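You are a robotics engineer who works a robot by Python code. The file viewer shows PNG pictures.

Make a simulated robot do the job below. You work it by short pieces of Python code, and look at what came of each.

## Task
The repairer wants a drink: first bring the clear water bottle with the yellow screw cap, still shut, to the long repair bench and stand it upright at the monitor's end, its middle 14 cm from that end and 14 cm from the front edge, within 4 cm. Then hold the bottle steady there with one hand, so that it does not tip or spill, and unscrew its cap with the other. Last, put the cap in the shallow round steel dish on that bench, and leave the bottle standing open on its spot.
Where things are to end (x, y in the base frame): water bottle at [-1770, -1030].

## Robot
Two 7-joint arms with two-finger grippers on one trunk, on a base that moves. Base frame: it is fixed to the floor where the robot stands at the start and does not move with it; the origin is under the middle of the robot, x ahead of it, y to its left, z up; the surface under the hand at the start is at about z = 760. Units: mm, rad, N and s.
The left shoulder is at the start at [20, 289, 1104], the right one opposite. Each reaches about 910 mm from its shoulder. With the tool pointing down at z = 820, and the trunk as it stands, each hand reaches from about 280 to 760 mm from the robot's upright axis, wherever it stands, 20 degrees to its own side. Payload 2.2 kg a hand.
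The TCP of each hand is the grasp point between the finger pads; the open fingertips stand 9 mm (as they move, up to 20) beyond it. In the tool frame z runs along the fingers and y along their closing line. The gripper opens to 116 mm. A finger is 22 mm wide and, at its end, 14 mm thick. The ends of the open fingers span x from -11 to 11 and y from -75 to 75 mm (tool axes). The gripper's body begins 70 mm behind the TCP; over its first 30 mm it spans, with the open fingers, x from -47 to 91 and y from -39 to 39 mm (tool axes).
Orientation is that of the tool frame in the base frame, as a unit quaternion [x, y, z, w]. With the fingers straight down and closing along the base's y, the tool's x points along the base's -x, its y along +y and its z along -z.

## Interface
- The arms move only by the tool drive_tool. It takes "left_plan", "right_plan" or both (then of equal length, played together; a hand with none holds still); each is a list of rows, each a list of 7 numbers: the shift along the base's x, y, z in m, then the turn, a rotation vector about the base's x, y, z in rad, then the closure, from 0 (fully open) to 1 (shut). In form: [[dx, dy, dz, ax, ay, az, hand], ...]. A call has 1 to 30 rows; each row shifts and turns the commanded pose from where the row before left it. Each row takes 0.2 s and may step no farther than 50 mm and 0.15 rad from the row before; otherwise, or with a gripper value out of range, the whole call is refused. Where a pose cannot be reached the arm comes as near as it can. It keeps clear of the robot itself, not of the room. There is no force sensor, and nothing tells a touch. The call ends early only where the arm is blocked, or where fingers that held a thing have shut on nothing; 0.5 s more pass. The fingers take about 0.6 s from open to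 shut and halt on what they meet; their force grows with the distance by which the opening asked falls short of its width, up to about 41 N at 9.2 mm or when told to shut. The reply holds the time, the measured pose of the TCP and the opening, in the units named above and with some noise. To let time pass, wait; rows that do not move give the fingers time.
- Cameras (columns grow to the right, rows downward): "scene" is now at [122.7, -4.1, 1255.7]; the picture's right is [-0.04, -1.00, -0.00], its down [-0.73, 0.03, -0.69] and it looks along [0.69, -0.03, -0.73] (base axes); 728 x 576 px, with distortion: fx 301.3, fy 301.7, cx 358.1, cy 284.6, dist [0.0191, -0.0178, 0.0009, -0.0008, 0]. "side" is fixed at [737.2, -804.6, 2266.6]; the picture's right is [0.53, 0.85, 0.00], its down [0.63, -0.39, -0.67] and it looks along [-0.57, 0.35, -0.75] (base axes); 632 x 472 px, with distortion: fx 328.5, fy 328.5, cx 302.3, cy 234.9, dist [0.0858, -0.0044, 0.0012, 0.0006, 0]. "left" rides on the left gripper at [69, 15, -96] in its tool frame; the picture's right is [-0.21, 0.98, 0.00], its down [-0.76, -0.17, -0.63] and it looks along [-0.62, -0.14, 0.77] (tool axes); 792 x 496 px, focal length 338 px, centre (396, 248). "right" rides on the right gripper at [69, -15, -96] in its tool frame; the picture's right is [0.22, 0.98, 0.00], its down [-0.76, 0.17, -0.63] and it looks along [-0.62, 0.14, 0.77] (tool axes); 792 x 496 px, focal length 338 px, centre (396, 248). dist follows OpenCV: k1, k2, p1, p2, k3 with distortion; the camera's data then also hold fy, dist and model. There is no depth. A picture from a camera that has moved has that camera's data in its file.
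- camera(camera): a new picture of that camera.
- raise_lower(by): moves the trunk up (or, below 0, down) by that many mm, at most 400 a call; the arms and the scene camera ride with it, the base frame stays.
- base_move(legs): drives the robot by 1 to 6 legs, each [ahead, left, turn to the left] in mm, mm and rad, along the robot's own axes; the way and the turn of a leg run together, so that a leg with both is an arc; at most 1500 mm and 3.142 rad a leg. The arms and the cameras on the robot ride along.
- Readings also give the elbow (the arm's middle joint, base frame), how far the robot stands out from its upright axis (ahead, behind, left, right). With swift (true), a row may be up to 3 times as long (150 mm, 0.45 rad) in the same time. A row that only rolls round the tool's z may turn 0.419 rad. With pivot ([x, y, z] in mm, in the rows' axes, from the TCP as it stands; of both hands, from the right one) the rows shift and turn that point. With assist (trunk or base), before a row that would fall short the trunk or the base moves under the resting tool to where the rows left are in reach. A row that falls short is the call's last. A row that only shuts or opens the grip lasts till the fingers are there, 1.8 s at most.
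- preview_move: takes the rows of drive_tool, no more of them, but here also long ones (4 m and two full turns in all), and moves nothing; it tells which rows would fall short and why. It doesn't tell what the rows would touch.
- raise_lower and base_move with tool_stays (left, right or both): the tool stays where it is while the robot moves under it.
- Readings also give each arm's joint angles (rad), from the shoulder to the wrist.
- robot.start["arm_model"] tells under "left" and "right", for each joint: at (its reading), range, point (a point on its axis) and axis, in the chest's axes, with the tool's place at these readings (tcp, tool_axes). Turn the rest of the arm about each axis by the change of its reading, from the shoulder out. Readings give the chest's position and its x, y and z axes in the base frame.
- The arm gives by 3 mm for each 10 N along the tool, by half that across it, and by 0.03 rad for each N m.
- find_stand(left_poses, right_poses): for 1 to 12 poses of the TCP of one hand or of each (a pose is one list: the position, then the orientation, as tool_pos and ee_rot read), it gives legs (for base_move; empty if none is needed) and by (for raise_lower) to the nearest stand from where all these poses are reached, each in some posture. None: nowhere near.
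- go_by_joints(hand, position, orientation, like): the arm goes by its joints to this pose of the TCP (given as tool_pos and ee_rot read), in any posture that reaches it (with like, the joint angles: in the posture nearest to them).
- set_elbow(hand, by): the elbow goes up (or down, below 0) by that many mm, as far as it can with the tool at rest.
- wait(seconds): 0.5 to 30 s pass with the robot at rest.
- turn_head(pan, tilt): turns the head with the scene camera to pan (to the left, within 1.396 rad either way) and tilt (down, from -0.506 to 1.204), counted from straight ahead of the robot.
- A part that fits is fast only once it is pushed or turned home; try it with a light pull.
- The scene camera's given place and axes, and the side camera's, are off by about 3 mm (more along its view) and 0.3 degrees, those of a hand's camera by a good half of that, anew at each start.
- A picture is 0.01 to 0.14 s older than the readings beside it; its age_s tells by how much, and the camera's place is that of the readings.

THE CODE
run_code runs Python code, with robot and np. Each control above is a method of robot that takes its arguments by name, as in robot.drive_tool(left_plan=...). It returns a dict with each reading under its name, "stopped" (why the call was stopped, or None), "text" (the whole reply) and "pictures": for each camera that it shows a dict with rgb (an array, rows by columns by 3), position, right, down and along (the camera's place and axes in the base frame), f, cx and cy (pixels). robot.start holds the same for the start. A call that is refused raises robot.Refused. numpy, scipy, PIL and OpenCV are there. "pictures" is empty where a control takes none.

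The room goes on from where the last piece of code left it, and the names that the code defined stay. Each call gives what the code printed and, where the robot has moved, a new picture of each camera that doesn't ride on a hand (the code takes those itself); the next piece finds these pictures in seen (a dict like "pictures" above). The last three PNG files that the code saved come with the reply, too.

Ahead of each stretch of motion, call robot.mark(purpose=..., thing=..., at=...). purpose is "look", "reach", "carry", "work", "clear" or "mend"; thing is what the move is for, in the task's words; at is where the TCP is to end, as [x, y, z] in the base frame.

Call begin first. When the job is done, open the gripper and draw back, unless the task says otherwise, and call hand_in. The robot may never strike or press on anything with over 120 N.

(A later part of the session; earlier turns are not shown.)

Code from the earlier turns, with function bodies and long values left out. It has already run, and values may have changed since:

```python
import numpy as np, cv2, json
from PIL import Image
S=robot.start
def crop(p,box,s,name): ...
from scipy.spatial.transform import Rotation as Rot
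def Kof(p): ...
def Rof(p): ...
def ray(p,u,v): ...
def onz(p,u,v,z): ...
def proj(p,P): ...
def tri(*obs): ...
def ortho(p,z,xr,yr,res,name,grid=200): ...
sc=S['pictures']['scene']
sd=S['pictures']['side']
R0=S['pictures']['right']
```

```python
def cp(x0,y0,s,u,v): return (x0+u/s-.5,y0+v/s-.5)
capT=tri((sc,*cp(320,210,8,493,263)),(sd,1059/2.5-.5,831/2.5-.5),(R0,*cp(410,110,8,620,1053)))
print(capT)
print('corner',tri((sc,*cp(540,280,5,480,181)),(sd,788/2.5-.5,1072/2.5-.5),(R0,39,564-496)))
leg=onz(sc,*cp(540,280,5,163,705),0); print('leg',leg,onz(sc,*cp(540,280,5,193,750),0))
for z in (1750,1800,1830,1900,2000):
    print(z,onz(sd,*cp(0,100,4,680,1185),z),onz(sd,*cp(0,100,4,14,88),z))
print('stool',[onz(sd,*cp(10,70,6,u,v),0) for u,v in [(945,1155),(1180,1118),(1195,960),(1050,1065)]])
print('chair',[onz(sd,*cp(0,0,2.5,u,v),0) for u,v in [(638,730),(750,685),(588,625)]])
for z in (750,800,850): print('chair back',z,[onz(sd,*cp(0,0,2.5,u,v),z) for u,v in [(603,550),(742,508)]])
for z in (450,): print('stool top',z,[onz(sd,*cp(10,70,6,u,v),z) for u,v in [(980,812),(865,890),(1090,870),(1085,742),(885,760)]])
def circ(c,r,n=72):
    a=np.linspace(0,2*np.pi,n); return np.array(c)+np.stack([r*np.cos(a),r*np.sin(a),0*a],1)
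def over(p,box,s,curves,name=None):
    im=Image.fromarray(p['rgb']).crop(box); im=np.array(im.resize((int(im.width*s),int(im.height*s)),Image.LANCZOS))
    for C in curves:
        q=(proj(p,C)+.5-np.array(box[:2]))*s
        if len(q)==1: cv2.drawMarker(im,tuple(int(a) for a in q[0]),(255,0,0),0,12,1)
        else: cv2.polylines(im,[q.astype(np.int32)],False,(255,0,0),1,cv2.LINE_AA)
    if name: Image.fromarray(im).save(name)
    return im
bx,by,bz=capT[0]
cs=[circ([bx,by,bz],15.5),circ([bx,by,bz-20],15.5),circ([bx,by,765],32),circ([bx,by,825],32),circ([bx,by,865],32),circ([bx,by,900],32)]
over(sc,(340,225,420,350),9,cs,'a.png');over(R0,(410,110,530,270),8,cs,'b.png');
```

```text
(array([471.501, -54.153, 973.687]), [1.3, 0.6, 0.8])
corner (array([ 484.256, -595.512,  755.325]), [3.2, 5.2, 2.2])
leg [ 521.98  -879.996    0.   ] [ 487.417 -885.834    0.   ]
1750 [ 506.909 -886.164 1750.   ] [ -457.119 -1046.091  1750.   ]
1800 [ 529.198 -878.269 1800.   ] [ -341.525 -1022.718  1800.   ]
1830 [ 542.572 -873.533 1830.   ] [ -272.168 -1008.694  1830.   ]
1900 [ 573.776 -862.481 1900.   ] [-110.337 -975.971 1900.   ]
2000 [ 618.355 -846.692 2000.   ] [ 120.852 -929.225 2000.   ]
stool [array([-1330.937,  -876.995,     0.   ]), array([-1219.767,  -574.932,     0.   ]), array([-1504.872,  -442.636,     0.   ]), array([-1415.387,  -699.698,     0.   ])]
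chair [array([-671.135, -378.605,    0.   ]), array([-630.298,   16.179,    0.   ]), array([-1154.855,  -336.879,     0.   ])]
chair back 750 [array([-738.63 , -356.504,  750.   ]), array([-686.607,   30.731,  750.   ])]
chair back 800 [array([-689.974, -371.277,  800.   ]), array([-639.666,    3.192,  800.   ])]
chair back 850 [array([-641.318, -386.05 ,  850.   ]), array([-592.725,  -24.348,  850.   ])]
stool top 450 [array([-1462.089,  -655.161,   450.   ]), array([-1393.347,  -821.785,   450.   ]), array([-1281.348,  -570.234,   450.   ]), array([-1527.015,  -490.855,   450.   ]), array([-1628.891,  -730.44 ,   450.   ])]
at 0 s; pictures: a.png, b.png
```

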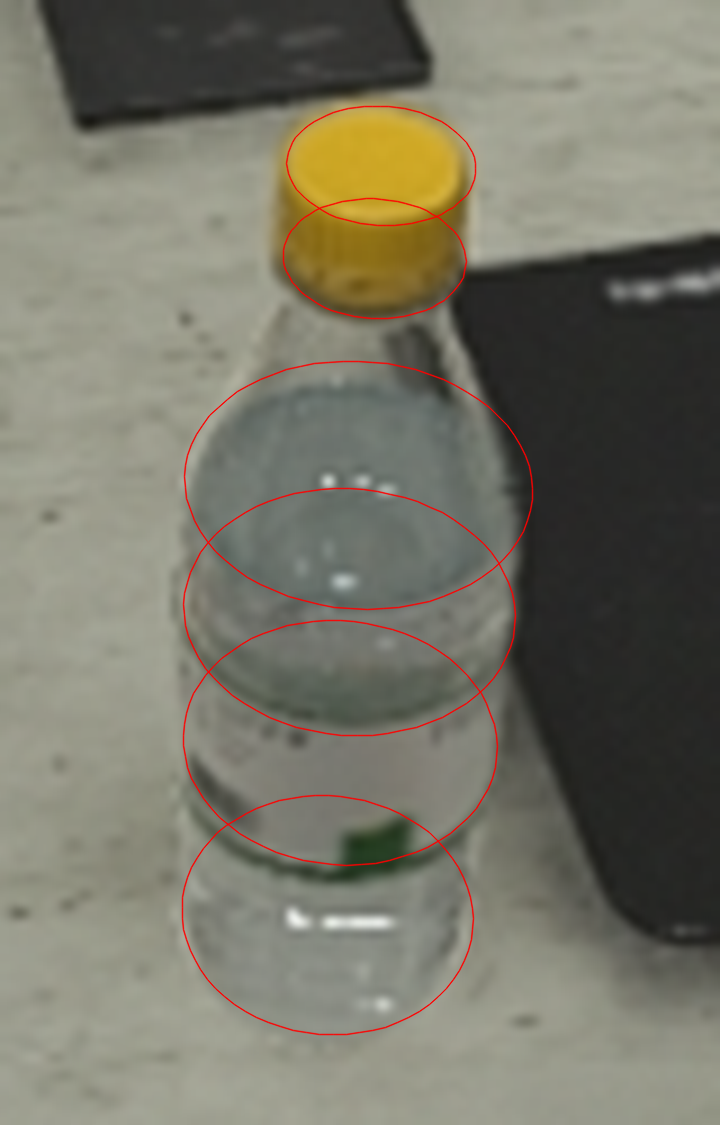

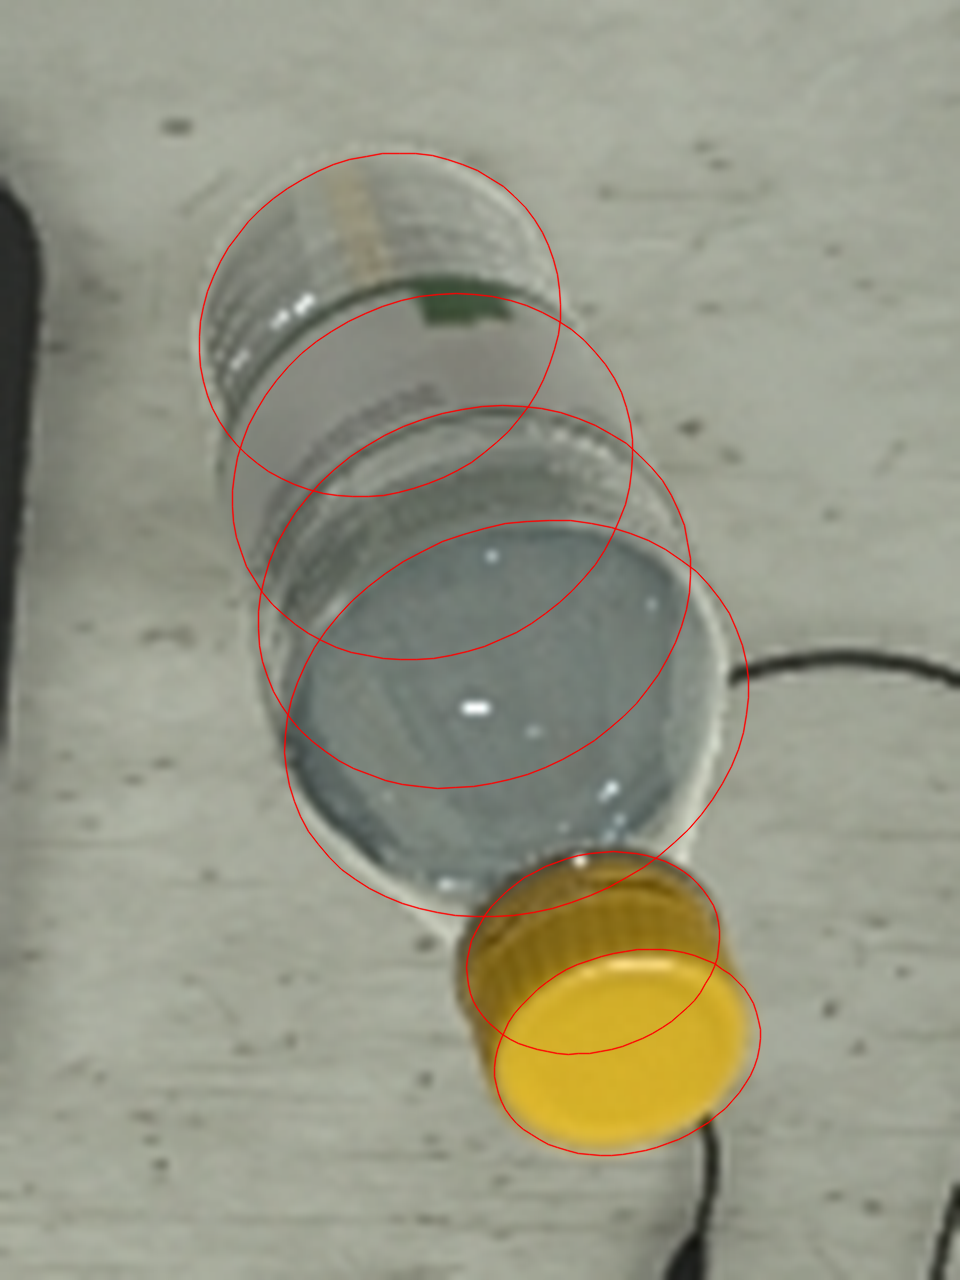

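```python
TH=0.16
def uv(P): return np.array([P[0]*np.cos(TH)+P[1]*np.sin(TH),-P[0]*np.sin(TH)+P[1]*np.cos(TH)])
def xy(u,v): return np.array([u*np.cos(TH)-v*np.sin(TH),u*np.sin(TH)+v*np.cos(TH)])
print('wall',uv(onz(sc,*cp(540,280,5,425,368),0)),uv(onz(sc,*cp(540,280,5,500,445),0)),uv(onz(sc,*cp(540,280,5,590,550),0)))
print('wheels',onz(sc,280,525,60),onz(sc,431,530,60),onz(sc,290,511,60),onz(sc,420,505,60))
def onx(p,u,v,x):
    o,r=ray(p,u,v); return o+r*(x-o[0])/r[0]
for x in (-120,-180): print('plate',[onx(sd,u/2.5,v/2.5,x) for u,v in [(800,358),(985,298),(780,450),(998,370)]])
AM=S['arm_model']
def fk(h,q):
    m=AM[h];R=np.eye(3);t=np.zeros(3);pts=[]
    for i in range(7):
        p=np.array(m['point'][i]);a=np.array(m['axis'][i]);a=a/np.linalg.norm(a)
        pts.append(R@p+t)
        Ri=Rot.from_rotvec(a*(q[i]-m['at'][i])).as_matrix()
        t=t+R@(p-Ri@p);R=R@Ri
    return R@np.array(m['tcp'])+t,R@np.array(m['tool_axes']).T,np.array(pts)
from scipy.optimize import least_squares
def ik(h,P,Rm,q0,j3=None):
    lo,hi=np.array(AM[h]['range']).T
    def f(q):
        p,R,_=fk(h,q)
        e=[(p-P)/100,Rot.from_matrix(R@Rm.T).as_rotvec(),0.003*(q-q0)]
        if j3 is not None: e.append([q[2]-j3])
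        return np.concatenate(e)
    r=least_squares(f,np.clip(q0,lo+.01,hi-.01),bounds=(lo,hi))
    return r.x,np.linalg.norm(r.fun[:6])
DOWN=Rot.from_quat([0,1,0,0])
def side_rot(yaw,pitch): # fingers point along yaw, pitch below level, camera underneath
    return Rot.from_euler('z',yaw)*Rot.from_euler('y',-(np.pi/2-pitch))*DOWN
CH=np.array(S['chest position'])
for yaw in (-0.5,-0.8,-1.1):
  for j3 in (0,0.4,0.8,1.2,1.6):
    q,e=ik('left',np.array([471,-54,850])-CH,side_rot(yaw,0.44).as_matrix(),np.array(AM['left']['at']),j3)
    print(yaw,q,round(e,3),fk('left',q)[2][3]+CH)
```

```text
wall [  594.154 -1401.942] [  512.    -1407.383] [  410.842 -1404.56 ]
wheels [236.667 233.654  60.   ] [ 204.042 -232.192   60.   ] [270.632 206.543  60.   ] [ 267.917 -209.688   60.   ]
plate [array([-120.   , -197.277, 1594.246]), array([-120.   ,  158.941, 1579.896]), array([-120.   , -227.603, 1439.089]), array([-120.   ,  234.734, 1420.882])]
plate [array([-180.   , -154.768, 1547.184]), array([-180.   ,  226.384, 1531.83 ]), array([-180.   , -187.216, 1381.167]), array([-180.   ,  307.482, 1361.685])]
-0.5 [ 2.13  -0.401  0.365  2.055 -0.167  1.144 -0.015] 0.249 [ 314.653  136.278 1255.717]
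-0.5 [ 2.147 -0.401  0.492  2.059  0.13   1.108 -0.21 ] 0.061 [ 309.849  132.956 1261.506]
-0.5 [ 1.851 -0.027  0.8    2.053  0.175  1.213 -0.821] 0.0 [ 374.184  256.485 1184.663]
-0.5 [ 1.533  0.204  1.179  2.039 -2.862 -1.263  1.768] 0.124 [ 380.994  334.211 1079.471]
-0.5 [ 1.166  0.318  1.572  2.039 -2.862 -1.268  1.298] 0.187 [346.571 372.804 964.983]
-0.8 [ 2.139 -0.401  0.26   2.016 -0.492  1.115  0.089] 0.171 [ 314.81   139.141 1258.236]
-0.8 [ 2.158 -0.358  0.4    2.053 -0.228  1.023 -0.137] 0.0 [ 314.912  149.818 1267.729]
-0.8 [ 1.815  0.151  0.8    2.053 -0.118  0.902 -0.933] 0.0 [ 376.779  321.502 1171.978]
-0.8 [ 1.443  0.385  1.2    2.053  0.015  0.877 -1.526] 0.0 [ 363.476  398.53  1049.41 ]
-0.8 [ 1.103  0.449  1.61   2.041 -2.862 -0.888  1.05 ] 0.083 [325.161 418.437 951.928]
-1.1 [ 2.131 -0.401  0.165  1.933  2.319 -1.113 -2.937] 0.1 [ 317.32   141.798 1255.943]
-1.1 [ 2.083 -0.152  0.4    1.974 -0.709  0.852 -0.139] 0.0 [ 344.949  221.564 1255.415]
-1.1 [ 1.8    0.266  0.8    1.974 -0.473  0.533 -0.849] 0.0 [ 371.779  362.949 1165.113]
-1.1 [ 1.467  0.469  1.2    1.974  0.052  0.442 -1.701] 0.0 [ 354.362  427.148 1058.548]
-1.1 [ 1.118  0.522  1.6    1.974 -2.664 -0.535  0.742] 0.0 [317.802 443.205 960.706]
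at 0 s; pictures: none, as the robot has not moved
```

```python
ST=dict(S)
def upd(r,show=True):
    for k,v in r.items():
        if k!='pictures': ST[k]=v
    if show: print(r['text'])
    return r
def pose(h): return np.array(ST[h+'_tool_pos'],float),Rot.from_quat(ST[h+'_ee_rot'])
def bez(pts,t):
    pts=[np.array(p,float) for p in pts]
    while len(pts)>1: pts=[a*(1-t)+b*t for a,b in zip(pts[:-1],pts[1:])]
    return pts[0]
def ss(t): t=min(max(t,0),1); return t*t*(3-2*t)
def path(pts,R0_,R1_,n,g0,g1=None,rot_span=(0,1)):
    g1=g0 if g1 is None else g1
    rv=(R1_*R0_.inv()).as_rotvec(); rows=[];pp=bez(pts,0);pr=0
    for i in range(1,n+1):
        t=i/n;p=bez(pts,ss(t));s=ss((t-rot_span[0])/(rot_span[1]-rot_span[0]))
        rows.append([*((p-pp)/1000),*(rv*(s-pr)),g1 if i>1 else g0]);pp=p;pr=s
    a=np.array(rows); print('max step',np.linalg.norm(a[:,:3],axis=1).max().round(4),np.linalg.norm(a[:,3:6],axis=1).max().round(3))
    return [[float(x) for x in r] for r in rows]
B0=np.array([471.5,-54,848.])
YAW,PIT=-0.9,0.44
RG=side_rot(YAW,PIT); ap=RG.apply([0,0,1]); ah=np.array([np.cos(YAW),np.sin(YAW),0])
G=B0+ah*2
p0,r0=pose('left')
ctrl=[p0,p0+np.array([-90,-10,-130]),G-ap*210,G]
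rows=path(ctrl,r0,RG,24,0.,rot_span=(0,0.72))
for t in np.linspace(0,1,13): print(round(t,2),bez(ctrl,ss(t)),round(ss(t/.72),2))
print(robot.preview_move(left_plan=rows)['text'])
```

```text
max step 0.0283 0.123
0.0 [ 565.6  155.3 1201.4] 0.0
0.08 [ 560.254  154.66  1193.722] 0.04
0.17 [ 545.2    152.364 1172.466] 0.14
0.25 [ 522.175  147.325 1140.358] 0.28
0.33 [ 494.062  138.092 1100.336] 0.44
0.42 [ 465.267  123.257 1055.6  ] 0.62
0.5 [ 441.132  101.928 1009.493] 0.78
0.58 [426.573  74.211 965.251] 0.91
0.67 [424.385  41.626 925.7  ] 0.98
0.75 [433.861   7.317 893.003] 1
0.83 [450.323 -24.064 868.59 ] 1
0.92 [466.047 -46.894 853.331] 1
1.0 [472.743 -55.567 848.   ] 1
every row is in reach
at 0 s; pictures: scene, side
```

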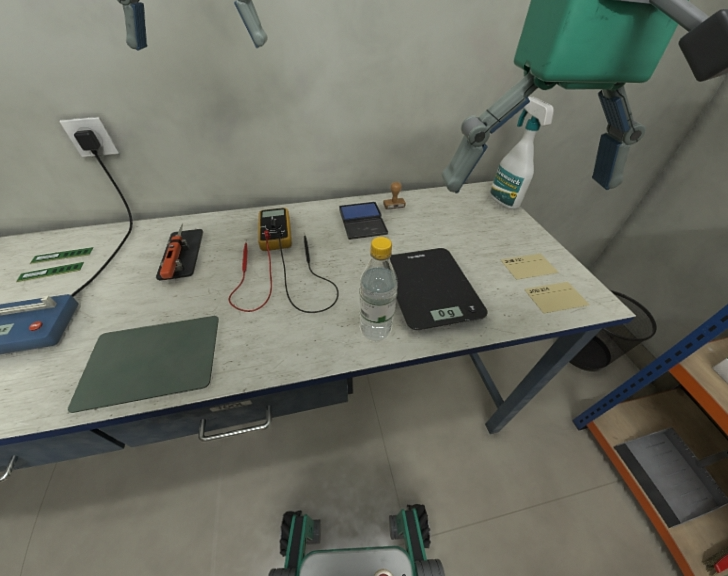

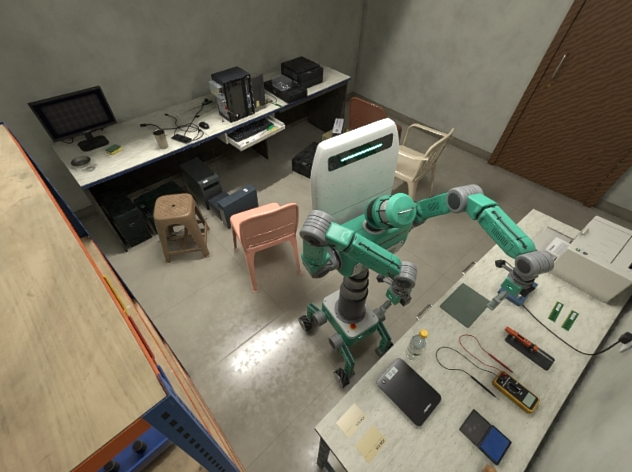

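```python
robot.mark(purpose='reach',thing='clear water bottle with the yellow screw cap',at=[float(x) for x in G])
rows=path(ctrl,r0,RG,21,0.,rot_span=(0,0.72))
r=upd(robot.drive_tool(left_plan=rows))
def cam(n):
    r=robot.camera(camera=n); upd(r,False); return r['pictures'][n]
L1=cam('left');R1=cam('right')
Image.fromarray(np.vstack([L1['rgb'],R1['rgb']])).save('hands.png')
```

```text
max step 0.0322 0.14
time: 5.3
left_tool_pos: [470.5, -54.8, 847.8]
left_ee_rot: [0.37, 0.759, -0.233, 0.482]
left_width: 114.5
left_joint angles: [2.044, -0.101, 0.524, 2.047, -0.344, 0.908, -0.426]
left_elbow: [352.8, 234.8, 1246.4]
right_tool_pos: [364.5, -164.5, 1129.8]
right_ee_rot: [0.0, 1.0, 0.001, -0.001]
right_width: 114.3
right_joint angles: [2.967, 0.239, 0.569, 1.997, -0.325, -1.143, 0.682]
right_elbow: [108.3, -358.2, 1451.8]
left joints allow a turn about the tool's z of: [0.524, -6.283]
trunk travel left (down, up): [-247.0, 243.0]
robot x, y, heading: [1.2, 0.2, 0.005]
stands out: [537.0, 274.0, 350.0, 432.0]
chest position: [3.1, -0.9, 1103.0]
chest axes: [[1.0, 0.0, -0.0034], [0.0, 1.0, 0.0009], [0.0034, -0.0009, 1.0]]
head pan, tilt: [-0.044, 0.812]
at 5 s; pictures: scene, side, hands.png
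```

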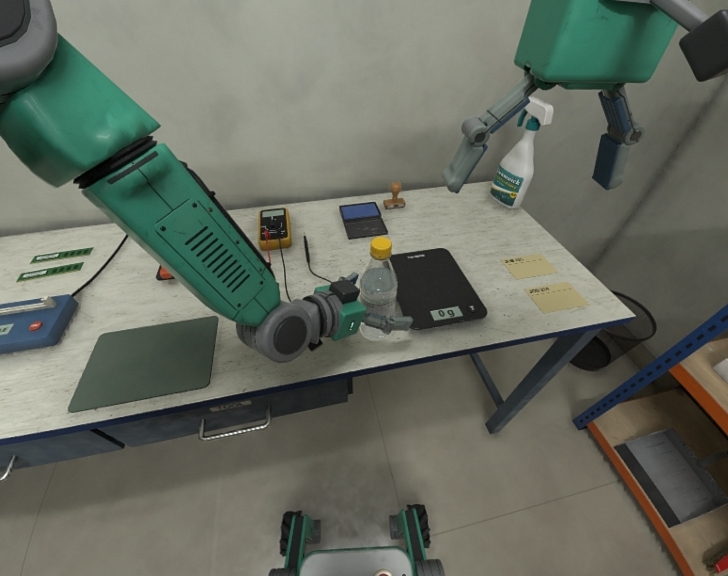

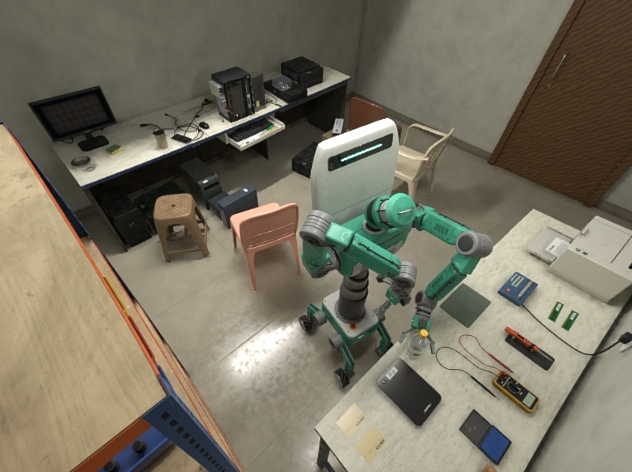

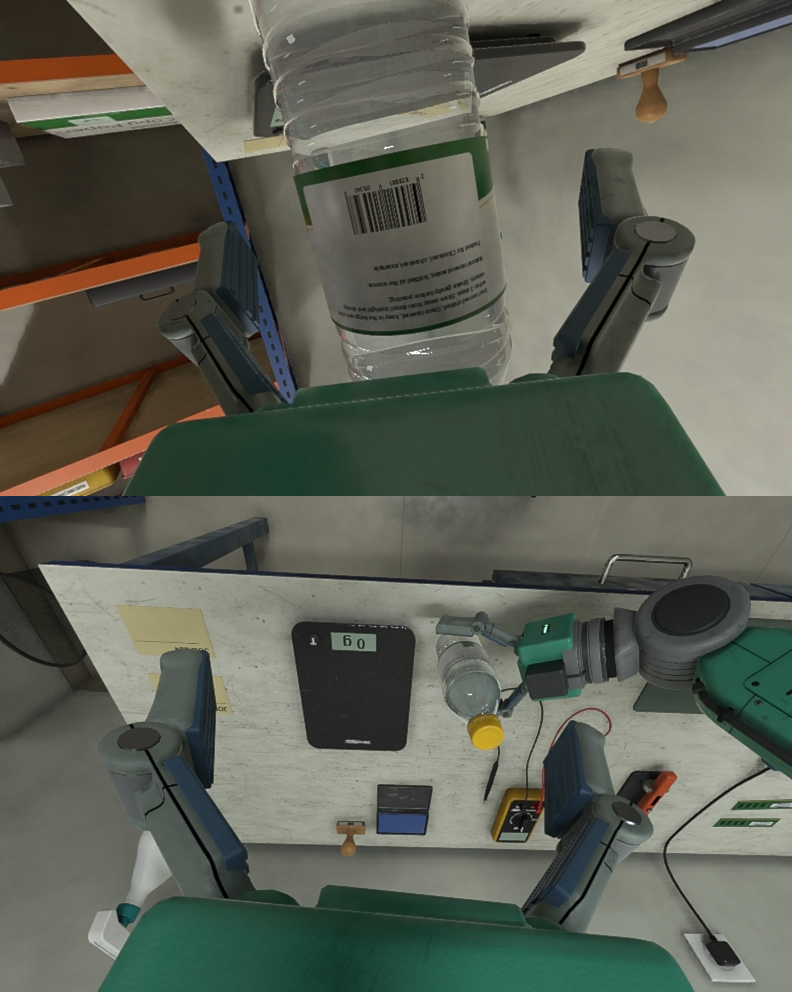

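```python
def cyl_from_edges(p,e1,e2,rad):
    # vertical cylinder from two silhouette points
    o,a=ray(p,*e1);_,b=ray(p,*e2);a=a[:2]/np.linalg.norm(a[:2]);b=b[:2]/np.linalg.norm(b[:2])
    m=(a+b)/np.linalg.norm(a+b);half=np.arccos(a@b)/2
    return o[:2]+m*rad/np.sin(half)
print(cyl_from_edges(L1,(312,250),(497,200),32.5))
robot.mark(purpose='reach',thing='clear water bottle with the yellow screw cap',at=[float(x) for x in G])
r=upd(robot.drive_tool(left_plan=[[0,0,0,0,0,0,1.0]]))
GRASP=pose('left'); print(ST['left_width'])
L2=cam('left');R2=cam('right')
if 55<ST['left_width']<70:
    p,rr=pose('left'); tgt=p+np.array([-25,25,95])
    robot.mark(purpose='carry',thing='water bottle',at=[float(x) for x in tgt])
    r=upd(robot.drive_tool(left_plan=path([p,p+[0,0,60],tgt],rr,rr,7,1.)))
    L3=cam('left');R3=cam('right')
    Image.fromarray(np.hstack([np.vstack([L2['rgb'],R2['rgb']]),np.vstack([L3['rgb'],R3['rgb']])])).save('hands.png')
```

```text
[474.393 -52.704]
time: 6.9
left_tool_pos: [471.0, -54.7, 847.4]
left_ee_rot: [0.367, 0.761, -0.235, 0.481]
left_width: 56.7
left_joint angles: [2.042, -0.096, 0.525, 2.046, -0.349, 0.906, -0.421]
left_elbow: [352.6, 238.0, 1242.2]
right_tool_pos: [364.4, -164.7, 1129.8]
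right_ee_rot: [0.0, 1.0, 0.001, -0.001]
right_width: 114.3
right_joint angles: [2.967, 0.239, 0.569, 1.997, -0.325, -1.143, 0.682]
right_elbow: [108.3, -358.2, 1451.8]
left joints allow a turn about the tool's z of: [0.524, -6.283]
trunk travel left (down, up): [-247.0, 243.0]
robot x, y, heading: [1.2, 0.2, 0.005]
stands out: [517.0, 274.0, 350.0, 432.0]
chest position: [4.9, -1.6, 1101.6]
chest axes: [[1.0, 0.0, -0.0032], [0.0, 1.0, 0.0011], [0.0032, -0.0011, 1.0]]
head pan, tilt: [-0.044, 0.812]
56.7
max step 0.0216 0.0
time: 8.6
left_tool_pos: [446.4, -28.0, 942.8]
left_ee_rot: [0.368, 0.76, -0.232, 0.482]
left_width: 56.4
left_joint angles: [2.321, 0.009, 0.579, 2.26, -0.295, 0.831, -0.398]
left_elbow: [301.5, 274.5, 1329.9]
right_tool_pos: [364.6, -164.3, 1129.8]
right_ee_rot: [0.0, 1.0, 0.001, -0.001]
right_width: 114.3
right_joint angles: [2.967, 0.239, 0.569, 1.997, -0.325, -1.143, 0.682]
right_elbow: [108.3, -358.2, 1451.8]
left joints allow a turn about the tool's z of: [0.698, -6.109]
trunk travel left (down, up): [-247.0, 243.0]
robot x, y, heading: [1.2, 0.2, 0.005]
stands out: [492.0, 274.0, 356.0, 432.0]
chest position: [5.1, -1.2, 1101.5]
chest axes: [[1.0, 0.0, -0.0034], [0.0, 1.0, 0.0007], [0.0034, -0.0007, 1.0]]
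head pan, tilt: [-0.044, 0.812]
at 9 s; pictures: scene, side, hands.png
```

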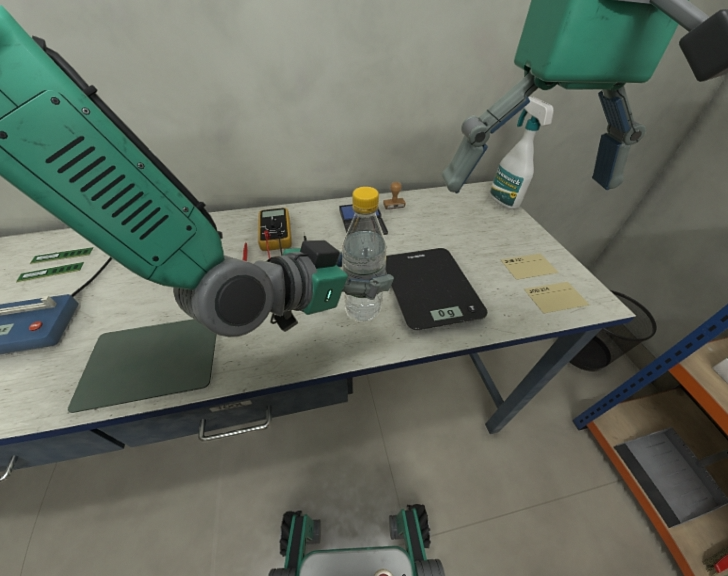

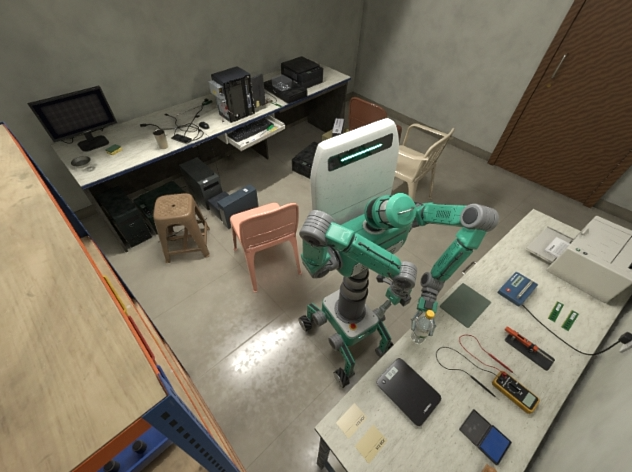

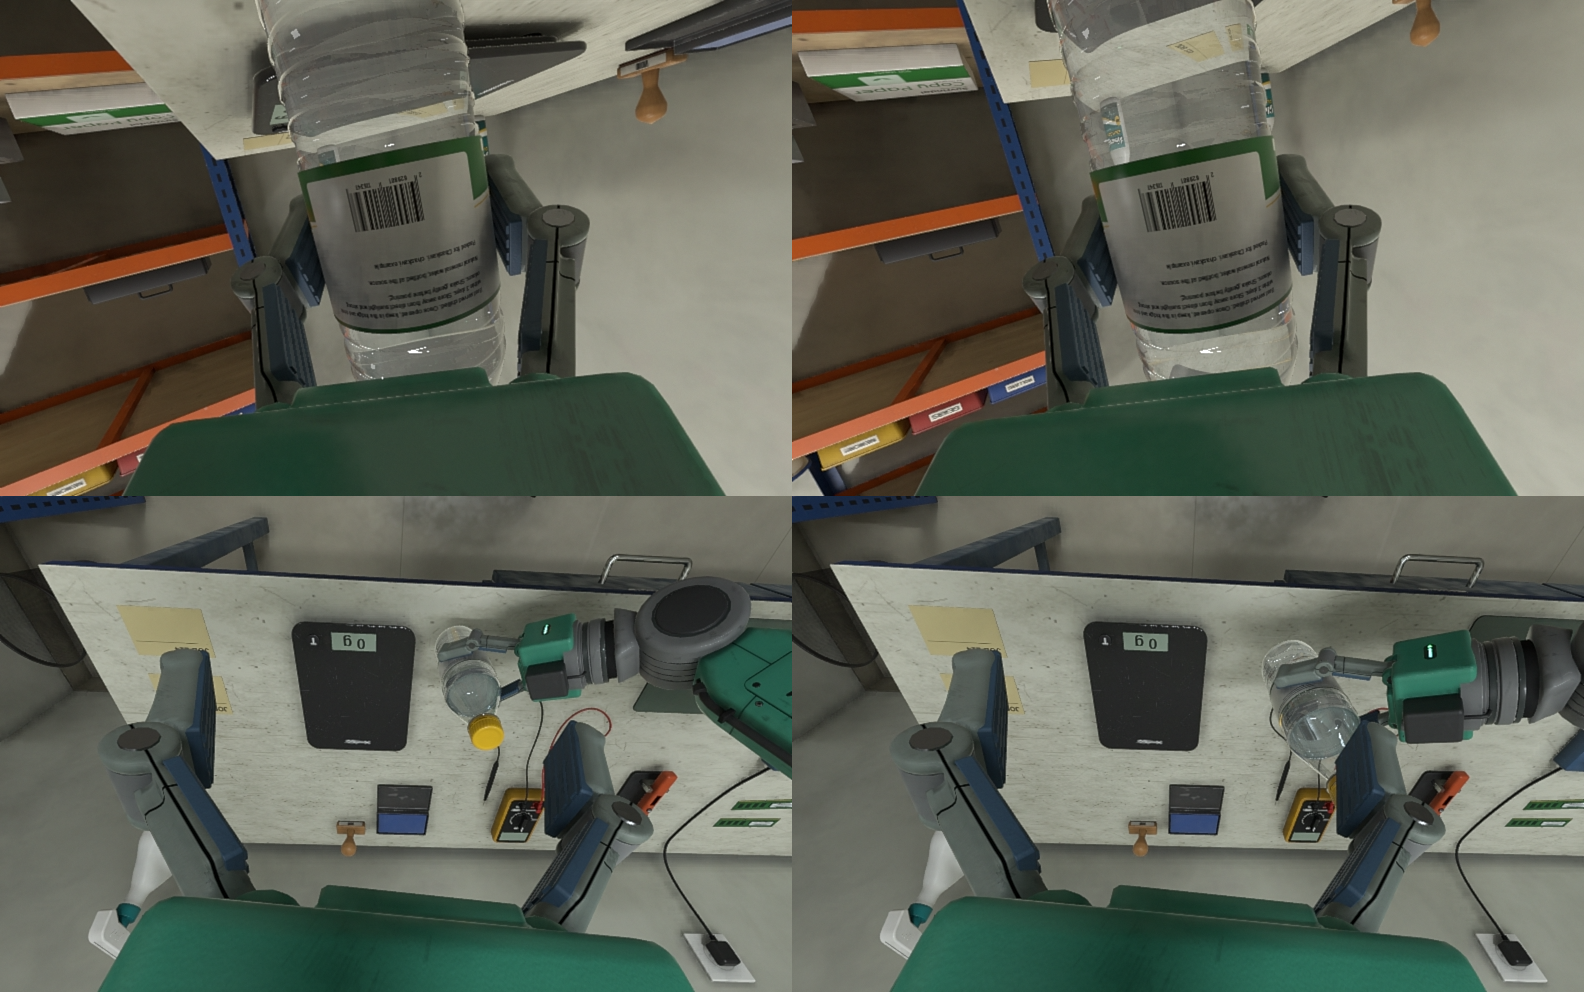

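```python
a=over(R1,(420,110,520,270),6,[]);b=over(R2,(420,110,520,270),6,[]);c=over(R3,(460,130,580,290),6,[])
Image.fromarray(np.hstack([a,b,c])).save('a.png')
p,rr=pose('left')
Tb=lambda P,p=p,rr=rr:(rr*GRASP[1].inv()).apply(np.array(P)-GRASP[0])+p
cs2=[Tb(c) for c in cs]
a=over(seen['scene'],(320,175,410,335),7,cs2);b=over(seen['scene'],(320,175,410,335),7,[])
Image.fromarray(np.hstack([a,b])).save('b.png')
```

```text
at 9 s; pictures: a.png, b.png
```

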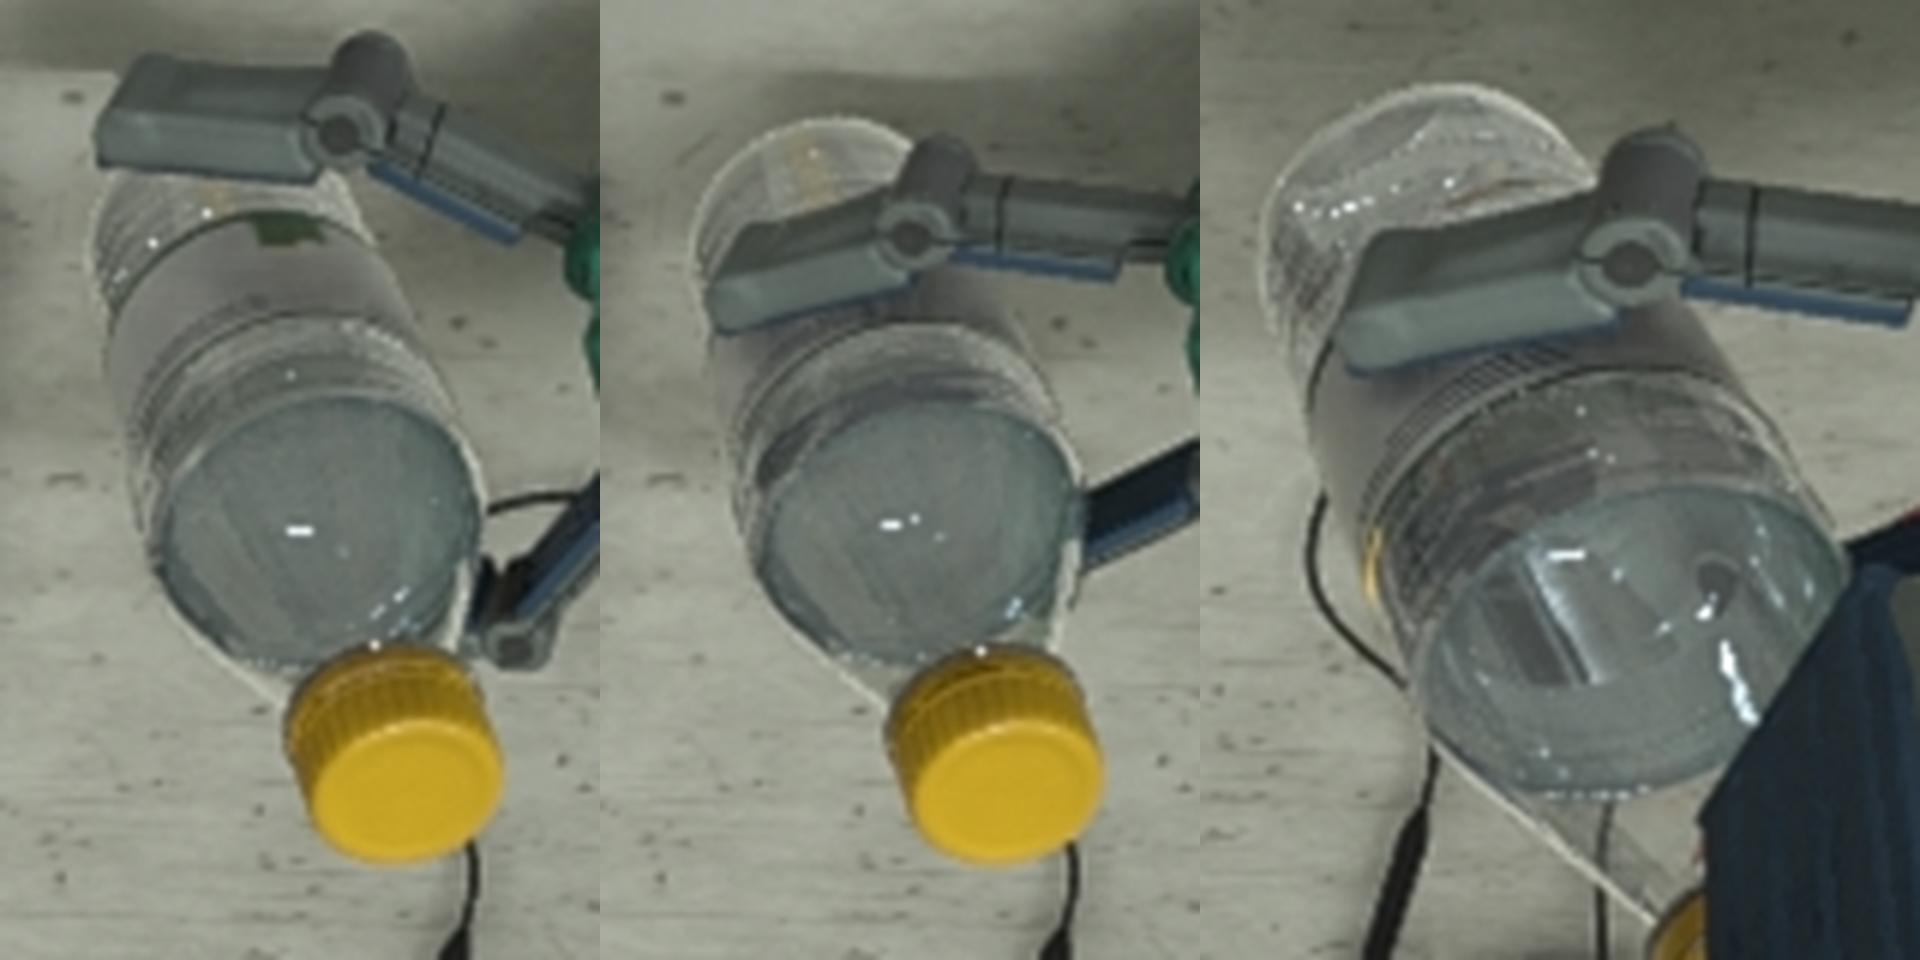

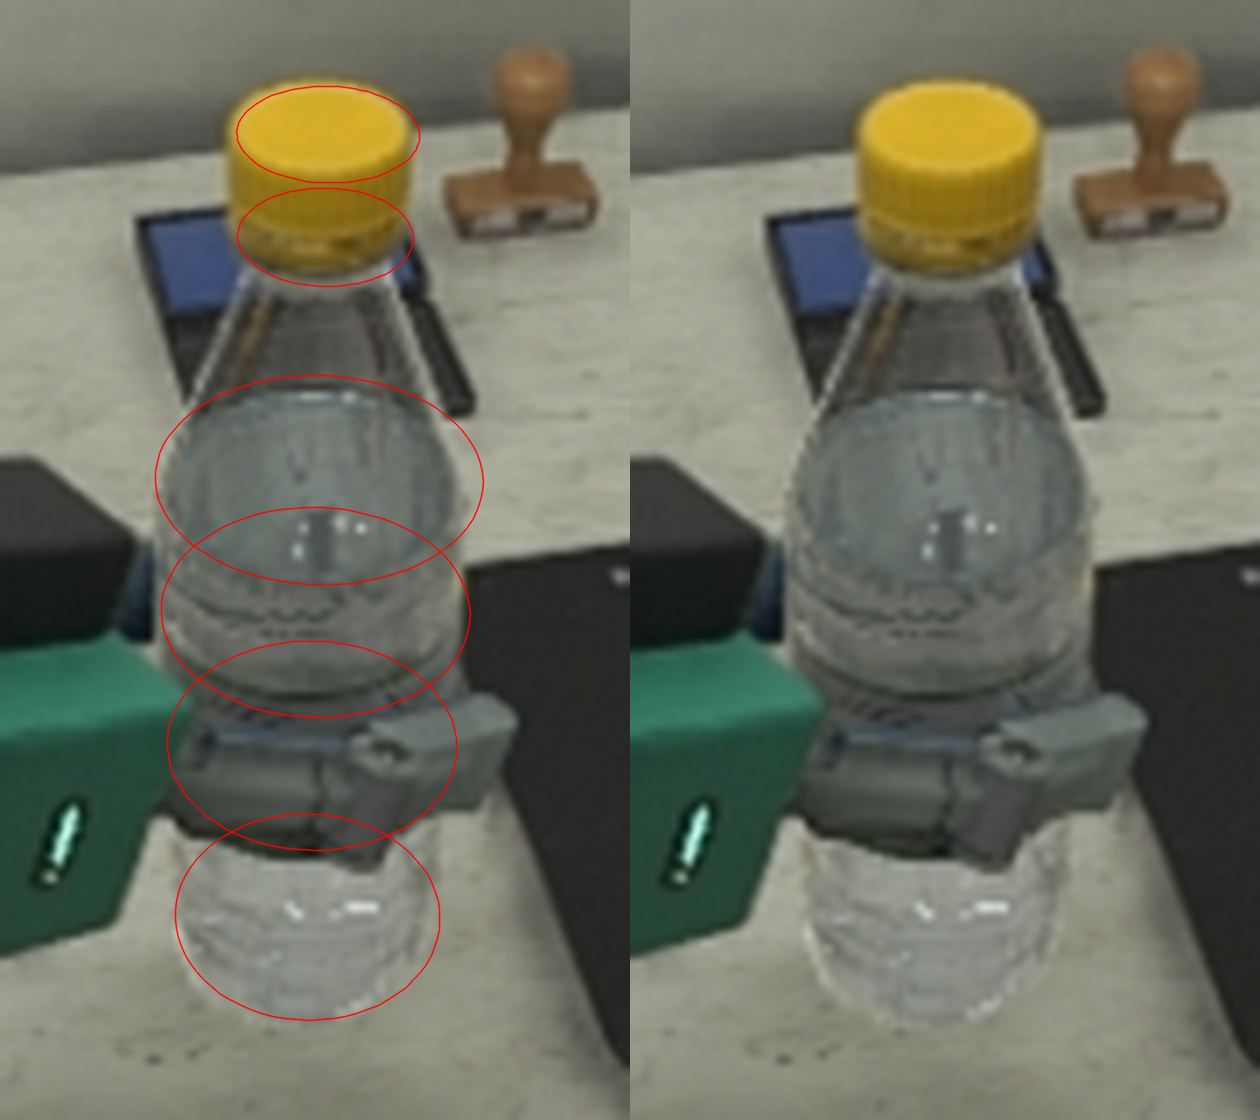

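```python
def sd_poly(P,poly):
    poly=np.array(poly,float);d=np.full(len(P),1e9);ins=np.ones(len(P),bool);ins2=ins.copy()
    for a,b in zip(poly,np.roll(poly,-1,0)):
        e=b-a;t=np.clip((P-a)@e/(e@e),0,1);d=np.minimum(d,np.linalg.norm(P-a-t[:,None]*e,axis=1))
        cr=e[0]*(P[:,1]-a[1])-e[1]*(P[:,0]-a[0]);ins&=cr>0;ins2&=cr<0
    return np.where(ins|ins2,-d,d)
def outline(poly,st=25):
    poly=np.array(poly,float);o=[]
    for a,b in zip(poly,np.roll(poly,-1,0)):
        n=int(np.linalg.norm(b-a)/st)+1;o+= [a+(b-a)*i/n for i in range(n)]
    return np.array(o)
BASE=outline([(274,233),(-274,233),(-274,-233),(274,-233)])
UP=outline([(492,0),(380,340),(300,358),(-50,356),(-220,235),(-220,-235),(-50,-380),(50,-432),(180,-432),(420,-240)])
OB={'shelf':([(-550,-948),(378,-948),(378,-1410),(-550,-1410)],1),'wall':([(-2500,-1404),(900,-1404),(900,-1600),(-2500,-1600)],1),
'chair':([(-708,-287),(-595,130),(-1100,260),(-1215,-160)],0),'stool':([(-1448,-675),(-1275,-367),(-1562,-175),(-1736,-482)],0),
'table':([(380,-668),(1000,-668),(1000,1200),(380,1200)],0),'bench':([(-1772,-873),(-2400,-873),(-2400,2000),(-1772,2000)],0)}
def R2d(a): return np.array([[np.cos(a),-np.sin(a)],[np.sin(a),np.cos(a)]])
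def Vm(t): return np.eye(2) if abs(t)<1e-6 else np.array([[np.sin(t),-(1-np.cos(t))],[1-np.cos(t),np.sin(t)]])/t
def leg_to(a,b):
    t=b[2]-a[2];d=np.linalg.solve(Vm(t),R2d(-a[2])@(np.array(b[:2])-a[:2]));return [float(d[0]),float(d[1]),float(t)]
def along(a,l,s): return np.array([*(a[:2]+R2d(a[2])@Vm(l[2]*s)@np.array(l[:2])*s),a[2]+l[2]*s])
def clear(q):
    b=BASE@R2d(q[2]).T+q[:2];u=UP@R2d(q[2]).T+q[:2]
    return {k:float(sd_poly(np.vstack([b,u]) if t else b,p).min()) for k,(p,t) in OB.items()}
def here():
    x,y,h=ST['robot x, y, heading'];h=h-TH
    if h>1: h-=2*np.pi
    return np.array([*uv([x,y]),h])
def route(W):
    a=here();legs=[]
    for w in W:
        w=np.array(w,float);l=leg_to(a,w);cl=[clear(along(a,l,s)) for s in np.linspace(0,1,25)]
        print(np.array(l),{k:round(min(c[k] for c in cl)) for k in OB});legs.append(l);a=w
    return legs
pi=np.pi
print(here())
for W in ([(-60,-200,-1.5),(-200,-440,-2.9),(-900,-640,-2.9),(-1000,-930,-pi),(-1400,-970,-pi)],
          [(-60,-200,-1.5),(-200,-470,-3.0),(-800,-600,-3.0),(-1050,-930,-pi),(-1400,-970,-pi)],
          [(-60,-200,-1.5),(-200,-400,-2.75),(-900,-700,-2.75),(-1150,-940,-pi),(-1400,-970,-pi)],
          [(-60,-200,-1.5),(-200,-420,-2.83),(-850,-680,-2.83),(-1150,-940,-pi),(-1400,-970,-pi)],
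          ):
    route(W);print()
```

```text
[ 1.217  0.006 -0.155]
[ 114.245 -194.771   -1.345] {'shelf': 257, 'wall': 713, 'chair': 278, 'stool': 964, 'table': 9, 'bench': 1421}
[300.365  30.48   -1.4  ] {'shelf': 51, 'wall': 507, 'chair': 178, 'stool': 758, 'table': 116, 'bench': 1250}
[727.521  26.717   0.   ] {'shelf': 35, 'wall': 343, 'chair': 44, 'stool': 101, 'table': 258, 'bench': 550}
[134.544 276.508  -0.242] {'shelf': 71, 'wall': 116, 'chair': 64, 'stool': 101, 'table': 967, 'bench': 498}
[400.  40.   0.] {'shelf': 176, 'wall': 76, 'chair': 410, 'stool': 39, 'table': 1106, 'bench': 98}

[ 114.245 -194.771   -1.345] {'shelf': 257, 'wall': 713, 'chair': 278, 'stool': 964, 'table': 9, 'bench': 1421}
[327.913  66.762  -1.5  ] {'shelf': 37, 'wall': 493, 'chair': 194, 'stool': 776, 'table': 102, 'bench': 1268}
[612.341  44.027   0.   ] {'shelf': 35, 'wall': 407, 'chair': 35, 'stool': 176, 'table': 276, 'bench': 668}
[272.945 311.749  -0.142] {'shelf': 44, 'wall': 116, 'chair': 65, 'stool': 119, 'table': 885, 'bench': 448}
[350.  40.   0.] {'shelf': 226, 'wall': 76, 'chair': 416, 'stool': 36, 'table': 1156, 'bench': 98}

[ 114.245 -194.771   -1.345] {'shelf': 257, 'wall': 713, 'chair': 278, 'stool': 964, 'table': 9, 'bench': 1421}
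[260.364 -14.732  -1.25 ] {'shelf': 71, 'wall': 527, 'chair': 161, 'stool': 737, 'table': 135, 'bench': 1230}
[761.51   10.128   0.   ] {'shelf': 10, 'wall': 245, 'chair': 68, 'stool': 137, 'table': 238, 'bench': 530}
[293.788 187.976  -0.392] {'shelf': 81, 'wall': 106, 'chair': 97, 'stool': 40, 'table': 949, 'bench': 348}
[250.  30.   0.] {'shelf': 326, 'wall': 76, 'chair': 448, 'stool': 35, 'table': 1257, 'bench': 98}

[ 114.245 -194.771   -1.345] {'shelf': 257, 'wall': 713, 'chair': 278, 'stool': 964, 'table': 9, 'bench': 1421}
[280.922   7.72   -1.33 ] {'shelf': 61, 'wall': 517, 'chair': 168, 'stool': 748, 'table': 125, 'bench': 1240}
[698.41   48.206   0.   ] {'shelf': 4, 'wall': 284, 'chair': 62, 'stool': 167, 'table': 248, 'bench': 590}
[338.076 211.154  -0.312] {'shelf': 56, 'wall': 106, 'chair': 98, 'stool': 40, 'table': 910, 'bench': 348}
[250.  30.   0.] {'shelf': 326, 'wall': 76, 'chair': 448, 'stool': 35, 'table': 1257, 'bench': 98}
at 9 s; pictures: none, as the robot has not moved
```

```python
from scipy.optimize import minimize
OB['table']=([(400,-650),(1000,-650),(1000,-540),(400,-540)],0)
OB['tabletop']=([(440,-668),(1000,-668),(1000,1200),(440,1200)],0)
# best clearance across the gap for every u and heading
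for h in (-2.4,-2.6,-2.8,-2.9,-3.0,-3.14,-3.3,-3.5,-3.8):
    out=[]
    for u in range(-200,-1201,-100):
        best=max((min(clear(np.array([u,v,h])).values()),v) for v in range(-1050,-250,10))
        out.append(f'{best[0]:4.0f}@{best[1]}')
    print(h,' '.join(out))
```

```text
-2.4  148@-290   90@-350   51@-390   12@-420    3@-510    7@-600   27@-660   78@-690  132@-760   94@-800   56@-840
-2.6  141@-320   69@-390   40@-420   28@-470   29@-530   29@-590   30@-650   97@-710  114@-800   79@-830   54@-860
-2.8  149@-350   71@-420   42@-470   40@-510   42@-540   42@-580   63@-640  105@-710  114@-840   76@-880   56@-900
-2.9  157@-370   81@-440   41@-500   43@-520   42@-550   45@-570   78@-630  103@-680  122@-860   73@-910   63@-920
-3.0  171@-380   93@-450   41@-520   40@-540   43@-550   51@-580   84@-630  106@-660  127@-880   77@-930   65@-940
-3.14  192@-390  116@-470   41@-550   31@-550   32@-560   60@-580   93@-620  107@-640  146@-900   86@-960   66@-980
-3.3  215@-370  139@-450   61@-520   14@-570   33@-580   65@-590   81@-590  127@-620  155@-890   95@-940   45@-1000
-3.5  227@-360  158@-430   89@-500   24@-580   23@-610   34@-600   76@-620  151@-670  175@-860  122@-930   63@-990
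-3.8  196@-400  146@-450   96@-500   47@-540    1@-590   27@-650   82@-690  142@-720  163@-810  142@-910   92@-960
at 9 s; pictures: none, as the robot has not moved
```

```python
def tcp_at(q,h='left'):
    a=here();p=np.array(ST[h+'_tool_pos']);b=R2d(-a[2])@(uv(p)-a[:2]);w=np.array(q[:2])+R2d(q[2])@b
    return [*[float(x) for x in xy(*w)],float(p[2])]
W=[(-70,-180,-1.5),(-220,-420,-2.9)]
legs=route(W)
robot.mark(purpose='carry',thing='water bottle',at=tcp_at(W[-1]))
r=upd(robot.base_move(legs=legs)); print(here(),clear(here()))
```

```text
[  91.044 -188.108   -1.345] {'shelf': 277, 'wall': 733, 'chair': 265, 'stool': 960, 'table': 227, 'bench': 1412, 'tabletop': 76}
[306.76   21.695  -1.4  ] {'shelf': 70, 'wall': 526, 'chair': 153, 'stool': 741, 'table': 226, 'bench': 1230, 'tabletop': 191}
time: 16.0
left_tool_pos: [-587.0, -581.1, 942.9]
left_ee_rot: [0.814, -0.222, -0.518, -0.14]
left_width: 56.4
left_joint angles: [2.321, 0.007, 0.581, 2.26, -0.293, 0.833, -0.398]
left_elbow: [-346.8, -809.8, 1333.5]
right_tool_pos: [-561.3, -423.3, 1129.5]
right_ee_rot: [0.983, 0.186, 0.002, 0.0]
right_width: 114.3
right_joint angles: [2.969, 0.239, 0.571, 1.997, -0.325, -1.143, 0.682]
right_elbow: [-389.3, -149.9, 1450.8]
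trunk travel left (down, up): [-247.0, 243.0]
robot x, y, heading: [-163.4, -445.0, -2.769]
stands out: [492.0, 298.0, 356.0, 432.0]
chest position: [-165.3, -445.8, 1102.3]
chest axes: [[-0.9311, -0.3647, -0.0035], [0.3647, -0.9311, 0.0007], [-0.0036, -0.0006, 1.0]]
head pan, tilt: [-0.044, 0.812]
cut short: leg 2
[-232.21  -413.284   -2.929] {'shelf': 121.47758164544553, 'wall': 577.4775816454455, 'chair': 141.8505600266373, 'stool': 736.2560143514612, 'table': 315.21624735140904, 'bench': 1222.7971672575752, 'tabletop': 355.21624735140904}
at 16 s; pictures: scene, side
```

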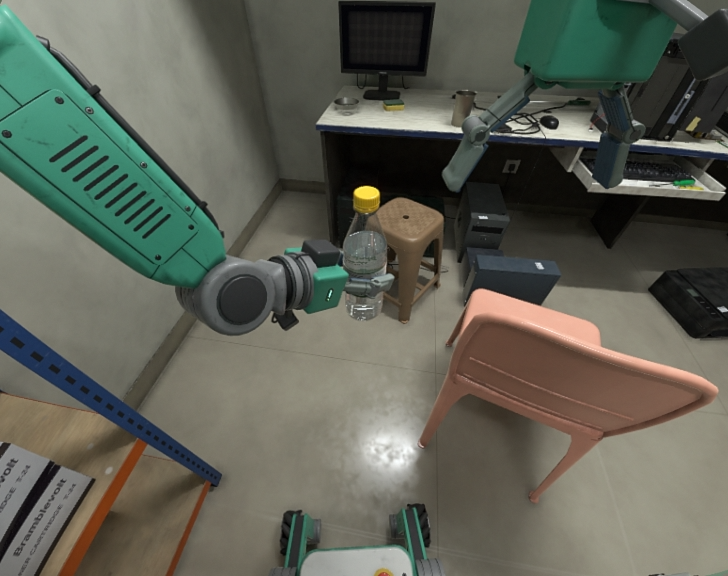

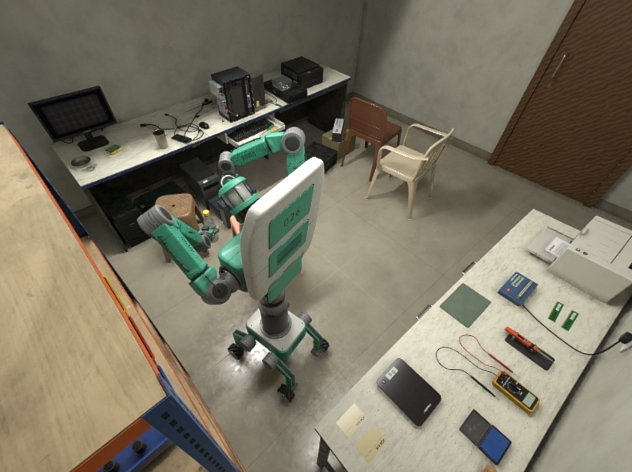

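```python
print({k:v for k,v in r.items() if k not in('pictures','text')})
sc2=seen['scene'];sd2=seen['side']
print({a:b for a,b in sc2.items() if a!='rgb'})
crop(sc2,(150,280,560,576),3.5,'a.png')
crop(sc2,(290,0,500,340),4,'b.png')
crop(sd2,(100,110,380,420),4.5,'c.png')
```

```text
{'stopped': None, 'time': 16.0, 'left_tool_pos': [-587.0, -581.1, 942.9], 'left_ee_rot': [0.814, -0.222, -0.518, -0.14], 'left_width': 56.4, 'left_joint angles': [2.321, 0.007, 0.581, 2.26, -0.293, 0.833, -0.398], 'left_elbow': [-346.8, -809.8, 1333.5], 'right_tool_pos': [-561.3, -423.3, 1129.5], 'right_ee_rot': [0.983, 0.186, 0.002, 0.0], 'right_width': 114.3, 'right_joint angles': [2.969, 0.239, 0.571, 1.997, -0.325, -1.143, 0.682], 'right_elbow': [-389.3, -149.9, 1450.8], 'trunk travel left (down, up)': [-247.0, 243.0], 'robot x, y, heading': [-163.4, -445.0, -2.769], 'stands out': [492.0, 298.0, 356.0, 432.0], 'chest position': [-165.3, -445.8, 1102.3], 'chest axes': [[-0.9311, -0.3647, -0.0035], [0.3647, -0.9311, 0.0007], [-0.0036, -0.0006, 1.0]], 'head pan, tilt': [-0.044, 0.812], 'cut short': 'leg 2'}
{'position': array([-277.2, -485. , 1255.7]), 'right': array([-0.324,  0.946, -0.001]), 'down': array([ 0.689,  0.236, -0.686]), 'along': array([-0.649, -0.223, -0.728]), 'f': 301.3, 'cx': 358.1, 'cy': 284.6, 'fy': 301.7, 'dist': array([ 0.019, -0.018,  0.001, -0.001,  0.   ]), 'model': 'radial', 'age_s': 0.033}
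at 16 s; pictures: a.png, b.png, c.png
```

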